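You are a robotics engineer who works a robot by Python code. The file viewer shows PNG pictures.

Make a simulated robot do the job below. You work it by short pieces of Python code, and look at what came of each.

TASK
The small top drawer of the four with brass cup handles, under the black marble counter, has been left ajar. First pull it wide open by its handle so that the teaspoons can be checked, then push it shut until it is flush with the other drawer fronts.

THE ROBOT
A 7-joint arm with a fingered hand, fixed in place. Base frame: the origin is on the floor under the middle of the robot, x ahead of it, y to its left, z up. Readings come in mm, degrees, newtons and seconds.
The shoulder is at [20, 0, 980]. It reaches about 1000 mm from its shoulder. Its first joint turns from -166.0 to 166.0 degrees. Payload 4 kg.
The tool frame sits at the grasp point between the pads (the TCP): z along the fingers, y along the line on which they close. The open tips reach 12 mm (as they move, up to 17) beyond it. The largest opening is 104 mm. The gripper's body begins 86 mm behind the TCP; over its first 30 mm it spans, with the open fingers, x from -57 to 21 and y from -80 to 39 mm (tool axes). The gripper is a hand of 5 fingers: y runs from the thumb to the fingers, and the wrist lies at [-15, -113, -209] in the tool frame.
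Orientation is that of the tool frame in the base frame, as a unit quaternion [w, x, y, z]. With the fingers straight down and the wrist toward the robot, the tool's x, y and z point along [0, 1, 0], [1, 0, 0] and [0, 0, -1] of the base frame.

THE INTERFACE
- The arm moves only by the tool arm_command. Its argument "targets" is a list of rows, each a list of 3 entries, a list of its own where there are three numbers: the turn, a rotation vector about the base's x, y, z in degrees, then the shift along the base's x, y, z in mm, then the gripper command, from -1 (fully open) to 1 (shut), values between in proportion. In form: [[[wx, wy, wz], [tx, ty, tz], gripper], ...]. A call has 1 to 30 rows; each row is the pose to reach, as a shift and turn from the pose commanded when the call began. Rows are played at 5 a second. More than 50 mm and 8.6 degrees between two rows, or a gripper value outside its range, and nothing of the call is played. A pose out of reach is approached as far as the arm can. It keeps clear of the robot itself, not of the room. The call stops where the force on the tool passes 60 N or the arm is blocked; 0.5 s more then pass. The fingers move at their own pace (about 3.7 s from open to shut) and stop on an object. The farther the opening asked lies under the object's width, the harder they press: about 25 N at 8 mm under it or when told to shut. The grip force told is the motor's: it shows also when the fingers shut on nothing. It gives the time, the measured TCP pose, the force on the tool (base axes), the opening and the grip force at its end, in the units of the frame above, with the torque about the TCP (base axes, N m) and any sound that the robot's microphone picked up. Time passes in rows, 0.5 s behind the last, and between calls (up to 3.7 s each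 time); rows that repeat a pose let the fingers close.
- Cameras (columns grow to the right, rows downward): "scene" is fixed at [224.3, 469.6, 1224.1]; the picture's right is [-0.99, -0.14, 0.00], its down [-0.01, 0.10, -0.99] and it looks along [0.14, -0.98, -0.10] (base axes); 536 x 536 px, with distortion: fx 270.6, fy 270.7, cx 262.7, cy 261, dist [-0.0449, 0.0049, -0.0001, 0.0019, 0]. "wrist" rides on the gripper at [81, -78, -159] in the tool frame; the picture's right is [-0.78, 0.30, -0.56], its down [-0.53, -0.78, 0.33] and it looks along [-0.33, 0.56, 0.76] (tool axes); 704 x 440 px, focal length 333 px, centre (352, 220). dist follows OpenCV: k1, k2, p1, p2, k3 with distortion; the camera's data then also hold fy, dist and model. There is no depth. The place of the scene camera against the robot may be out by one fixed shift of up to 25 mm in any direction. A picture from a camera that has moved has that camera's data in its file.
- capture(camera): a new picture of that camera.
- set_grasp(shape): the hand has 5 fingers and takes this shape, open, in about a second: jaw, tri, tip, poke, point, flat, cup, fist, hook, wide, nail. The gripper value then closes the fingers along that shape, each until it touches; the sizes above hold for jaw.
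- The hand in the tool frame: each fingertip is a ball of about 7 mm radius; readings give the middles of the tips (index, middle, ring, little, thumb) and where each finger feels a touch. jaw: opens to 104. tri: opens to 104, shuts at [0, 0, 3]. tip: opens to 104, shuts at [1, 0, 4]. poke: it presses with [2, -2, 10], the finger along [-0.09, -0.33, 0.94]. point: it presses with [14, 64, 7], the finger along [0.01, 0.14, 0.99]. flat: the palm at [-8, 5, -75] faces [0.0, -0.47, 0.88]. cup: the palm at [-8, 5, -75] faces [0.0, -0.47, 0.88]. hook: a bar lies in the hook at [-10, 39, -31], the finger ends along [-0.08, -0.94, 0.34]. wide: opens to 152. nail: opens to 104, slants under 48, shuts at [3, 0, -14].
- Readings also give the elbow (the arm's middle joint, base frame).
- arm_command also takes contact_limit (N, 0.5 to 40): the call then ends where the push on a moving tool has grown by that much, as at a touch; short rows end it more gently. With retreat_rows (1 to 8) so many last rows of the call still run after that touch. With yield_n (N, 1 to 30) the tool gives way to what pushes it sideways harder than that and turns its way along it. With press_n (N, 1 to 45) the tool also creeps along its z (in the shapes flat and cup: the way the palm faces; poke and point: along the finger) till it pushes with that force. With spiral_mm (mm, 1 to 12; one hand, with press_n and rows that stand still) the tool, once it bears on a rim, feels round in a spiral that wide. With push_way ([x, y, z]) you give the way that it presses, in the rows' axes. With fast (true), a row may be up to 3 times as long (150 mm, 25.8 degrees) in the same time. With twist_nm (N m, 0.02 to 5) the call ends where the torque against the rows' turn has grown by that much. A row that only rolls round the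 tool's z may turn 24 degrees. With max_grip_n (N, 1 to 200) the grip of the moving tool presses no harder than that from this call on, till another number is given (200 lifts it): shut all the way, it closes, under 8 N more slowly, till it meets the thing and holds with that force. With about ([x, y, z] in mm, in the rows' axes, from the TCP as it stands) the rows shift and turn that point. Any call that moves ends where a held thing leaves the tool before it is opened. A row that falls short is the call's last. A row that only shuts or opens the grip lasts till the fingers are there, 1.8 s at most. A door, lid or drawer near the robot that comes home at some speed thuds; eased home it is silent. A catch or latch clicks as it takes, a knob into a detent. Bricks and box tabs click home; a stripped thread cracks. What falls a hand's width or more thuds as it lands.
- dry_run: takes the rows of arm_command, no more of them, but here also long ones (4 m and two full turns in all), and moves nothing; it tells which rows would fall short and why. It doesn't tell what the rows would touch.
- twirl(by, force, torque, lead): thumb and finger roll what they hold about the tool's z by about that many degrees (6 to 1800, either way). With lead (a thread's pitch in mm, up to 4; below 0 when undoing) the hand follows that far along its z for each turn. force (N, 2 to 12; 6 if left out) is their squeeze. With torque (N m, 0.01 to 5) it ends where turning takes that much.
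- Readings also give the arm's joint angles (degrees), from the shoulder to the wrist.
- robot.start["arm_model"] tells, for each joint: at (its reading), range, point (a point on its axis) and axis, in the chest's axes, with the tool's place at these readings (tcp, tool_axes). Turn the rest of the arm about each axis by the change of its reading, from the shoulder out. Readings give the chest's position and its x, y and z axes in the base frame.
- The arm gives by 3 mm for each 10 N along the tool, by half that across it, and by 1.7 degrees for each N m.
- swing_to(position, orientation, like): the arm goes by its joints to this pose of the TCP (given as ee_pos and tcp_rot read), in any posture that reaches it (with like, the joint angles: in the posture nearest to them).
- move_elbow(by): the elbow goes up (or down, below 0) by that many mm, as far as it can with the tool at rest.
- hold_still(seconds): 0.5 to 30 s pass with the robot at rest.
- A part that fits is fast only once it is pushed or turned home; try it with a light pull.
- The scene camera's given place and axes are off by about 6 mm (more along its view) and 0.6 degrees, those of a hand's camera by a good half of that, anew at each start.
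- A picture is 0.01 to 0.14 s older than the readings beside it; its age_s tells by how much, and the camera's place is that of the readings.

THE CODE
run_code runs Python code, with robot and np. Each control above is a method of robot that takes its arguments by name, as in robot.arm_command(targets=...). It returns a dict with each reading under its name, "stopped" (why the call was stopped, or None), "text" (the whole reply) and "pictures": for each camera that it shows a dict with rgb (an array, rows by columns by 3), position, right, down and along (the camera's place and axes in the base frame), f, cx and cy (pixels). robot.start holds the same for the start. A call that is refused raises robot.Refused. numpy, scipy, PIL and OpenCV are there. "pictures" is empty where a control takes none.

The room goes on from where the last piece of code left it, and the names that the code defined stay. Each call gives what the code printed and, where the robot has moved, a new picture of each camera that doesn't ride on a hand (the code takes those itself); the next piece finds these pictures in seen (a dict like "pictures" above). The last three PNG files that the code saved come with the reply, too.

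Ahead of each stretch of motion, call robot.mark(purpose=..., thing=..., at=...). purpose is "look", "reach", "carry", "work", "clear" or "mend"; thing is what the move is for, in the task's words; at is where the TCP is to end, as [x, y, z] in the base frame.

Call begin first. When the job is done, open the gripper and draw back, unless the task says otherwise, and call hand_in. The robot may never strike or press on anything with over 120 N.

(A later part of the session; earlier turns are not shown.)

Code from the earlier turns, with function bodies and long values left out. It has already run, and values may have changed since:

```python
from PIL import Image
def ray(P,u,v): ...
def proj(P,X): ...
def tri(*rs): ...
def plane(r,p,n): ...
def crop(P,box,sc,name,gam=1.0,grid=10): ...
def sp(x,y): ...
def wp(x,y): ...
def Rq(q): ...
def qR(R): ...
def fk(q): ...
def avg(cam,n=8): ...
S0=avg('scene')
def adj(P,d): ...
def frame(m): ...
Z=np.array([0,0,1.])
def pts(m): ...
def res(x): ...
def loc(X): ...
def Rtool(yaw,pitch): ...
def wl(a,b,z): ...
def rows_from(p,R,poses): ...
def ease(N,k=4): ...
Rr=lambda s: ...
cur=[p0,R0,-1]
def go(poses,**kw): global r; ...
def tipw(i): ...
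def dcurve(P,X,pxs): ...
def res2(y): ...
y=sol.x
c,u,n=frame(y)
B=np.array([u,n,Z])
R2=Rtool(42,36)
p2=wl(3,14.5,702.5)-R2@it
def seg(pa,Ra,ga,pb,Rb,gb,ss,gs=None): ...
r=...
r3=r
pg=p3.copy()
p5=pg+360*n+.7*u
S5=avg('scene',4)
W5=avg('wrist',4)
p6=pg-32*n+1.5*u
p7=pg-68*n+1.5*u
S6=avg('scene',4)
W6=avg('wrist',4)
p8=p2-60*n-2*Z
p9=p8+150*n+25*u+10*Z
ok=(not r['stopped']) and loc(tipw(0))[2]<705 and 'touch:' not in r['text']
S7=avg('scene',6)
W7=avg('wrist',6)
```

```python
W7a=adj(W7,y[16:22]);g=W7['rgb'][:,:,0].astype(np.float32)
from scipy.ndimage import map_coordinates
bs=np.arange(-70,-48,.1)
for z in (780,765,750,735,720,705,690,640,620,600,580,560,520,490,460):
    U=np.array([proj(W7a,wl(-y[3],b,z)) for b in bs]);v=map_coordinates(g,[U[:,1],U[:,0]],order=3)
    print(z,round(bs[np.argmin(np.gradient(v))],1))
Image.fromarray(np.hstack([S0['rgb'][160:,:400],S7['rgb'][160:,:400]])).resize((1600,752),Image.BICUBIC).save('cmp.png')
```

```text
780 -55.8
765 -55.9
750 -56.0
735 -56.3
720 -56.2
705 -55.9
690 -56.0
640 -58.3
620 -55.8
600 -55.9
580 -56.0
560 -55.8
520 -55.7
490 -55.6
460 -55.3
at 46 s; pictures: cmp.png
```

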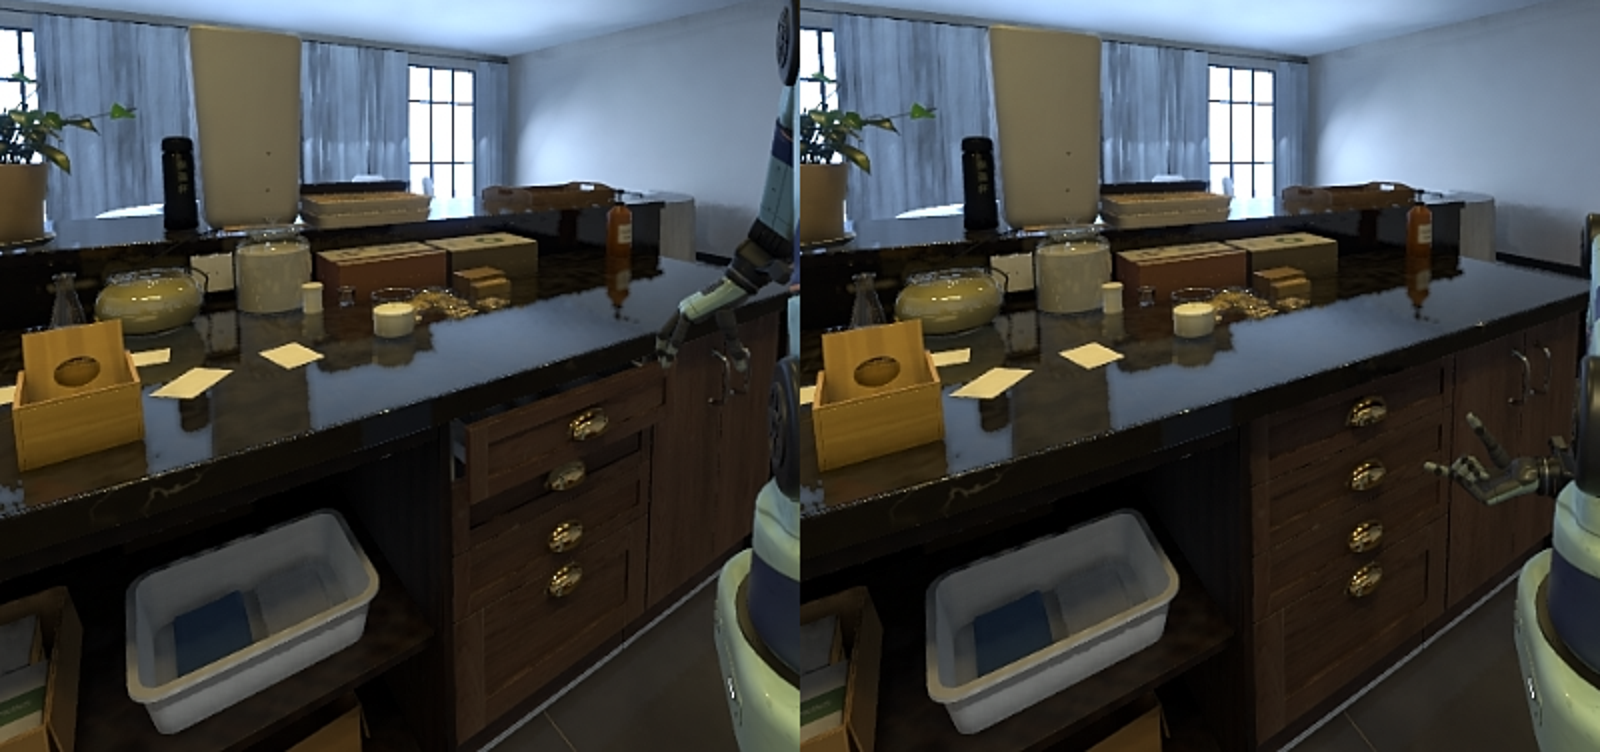

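Request:
hand_in()

```text
Handed in.
```

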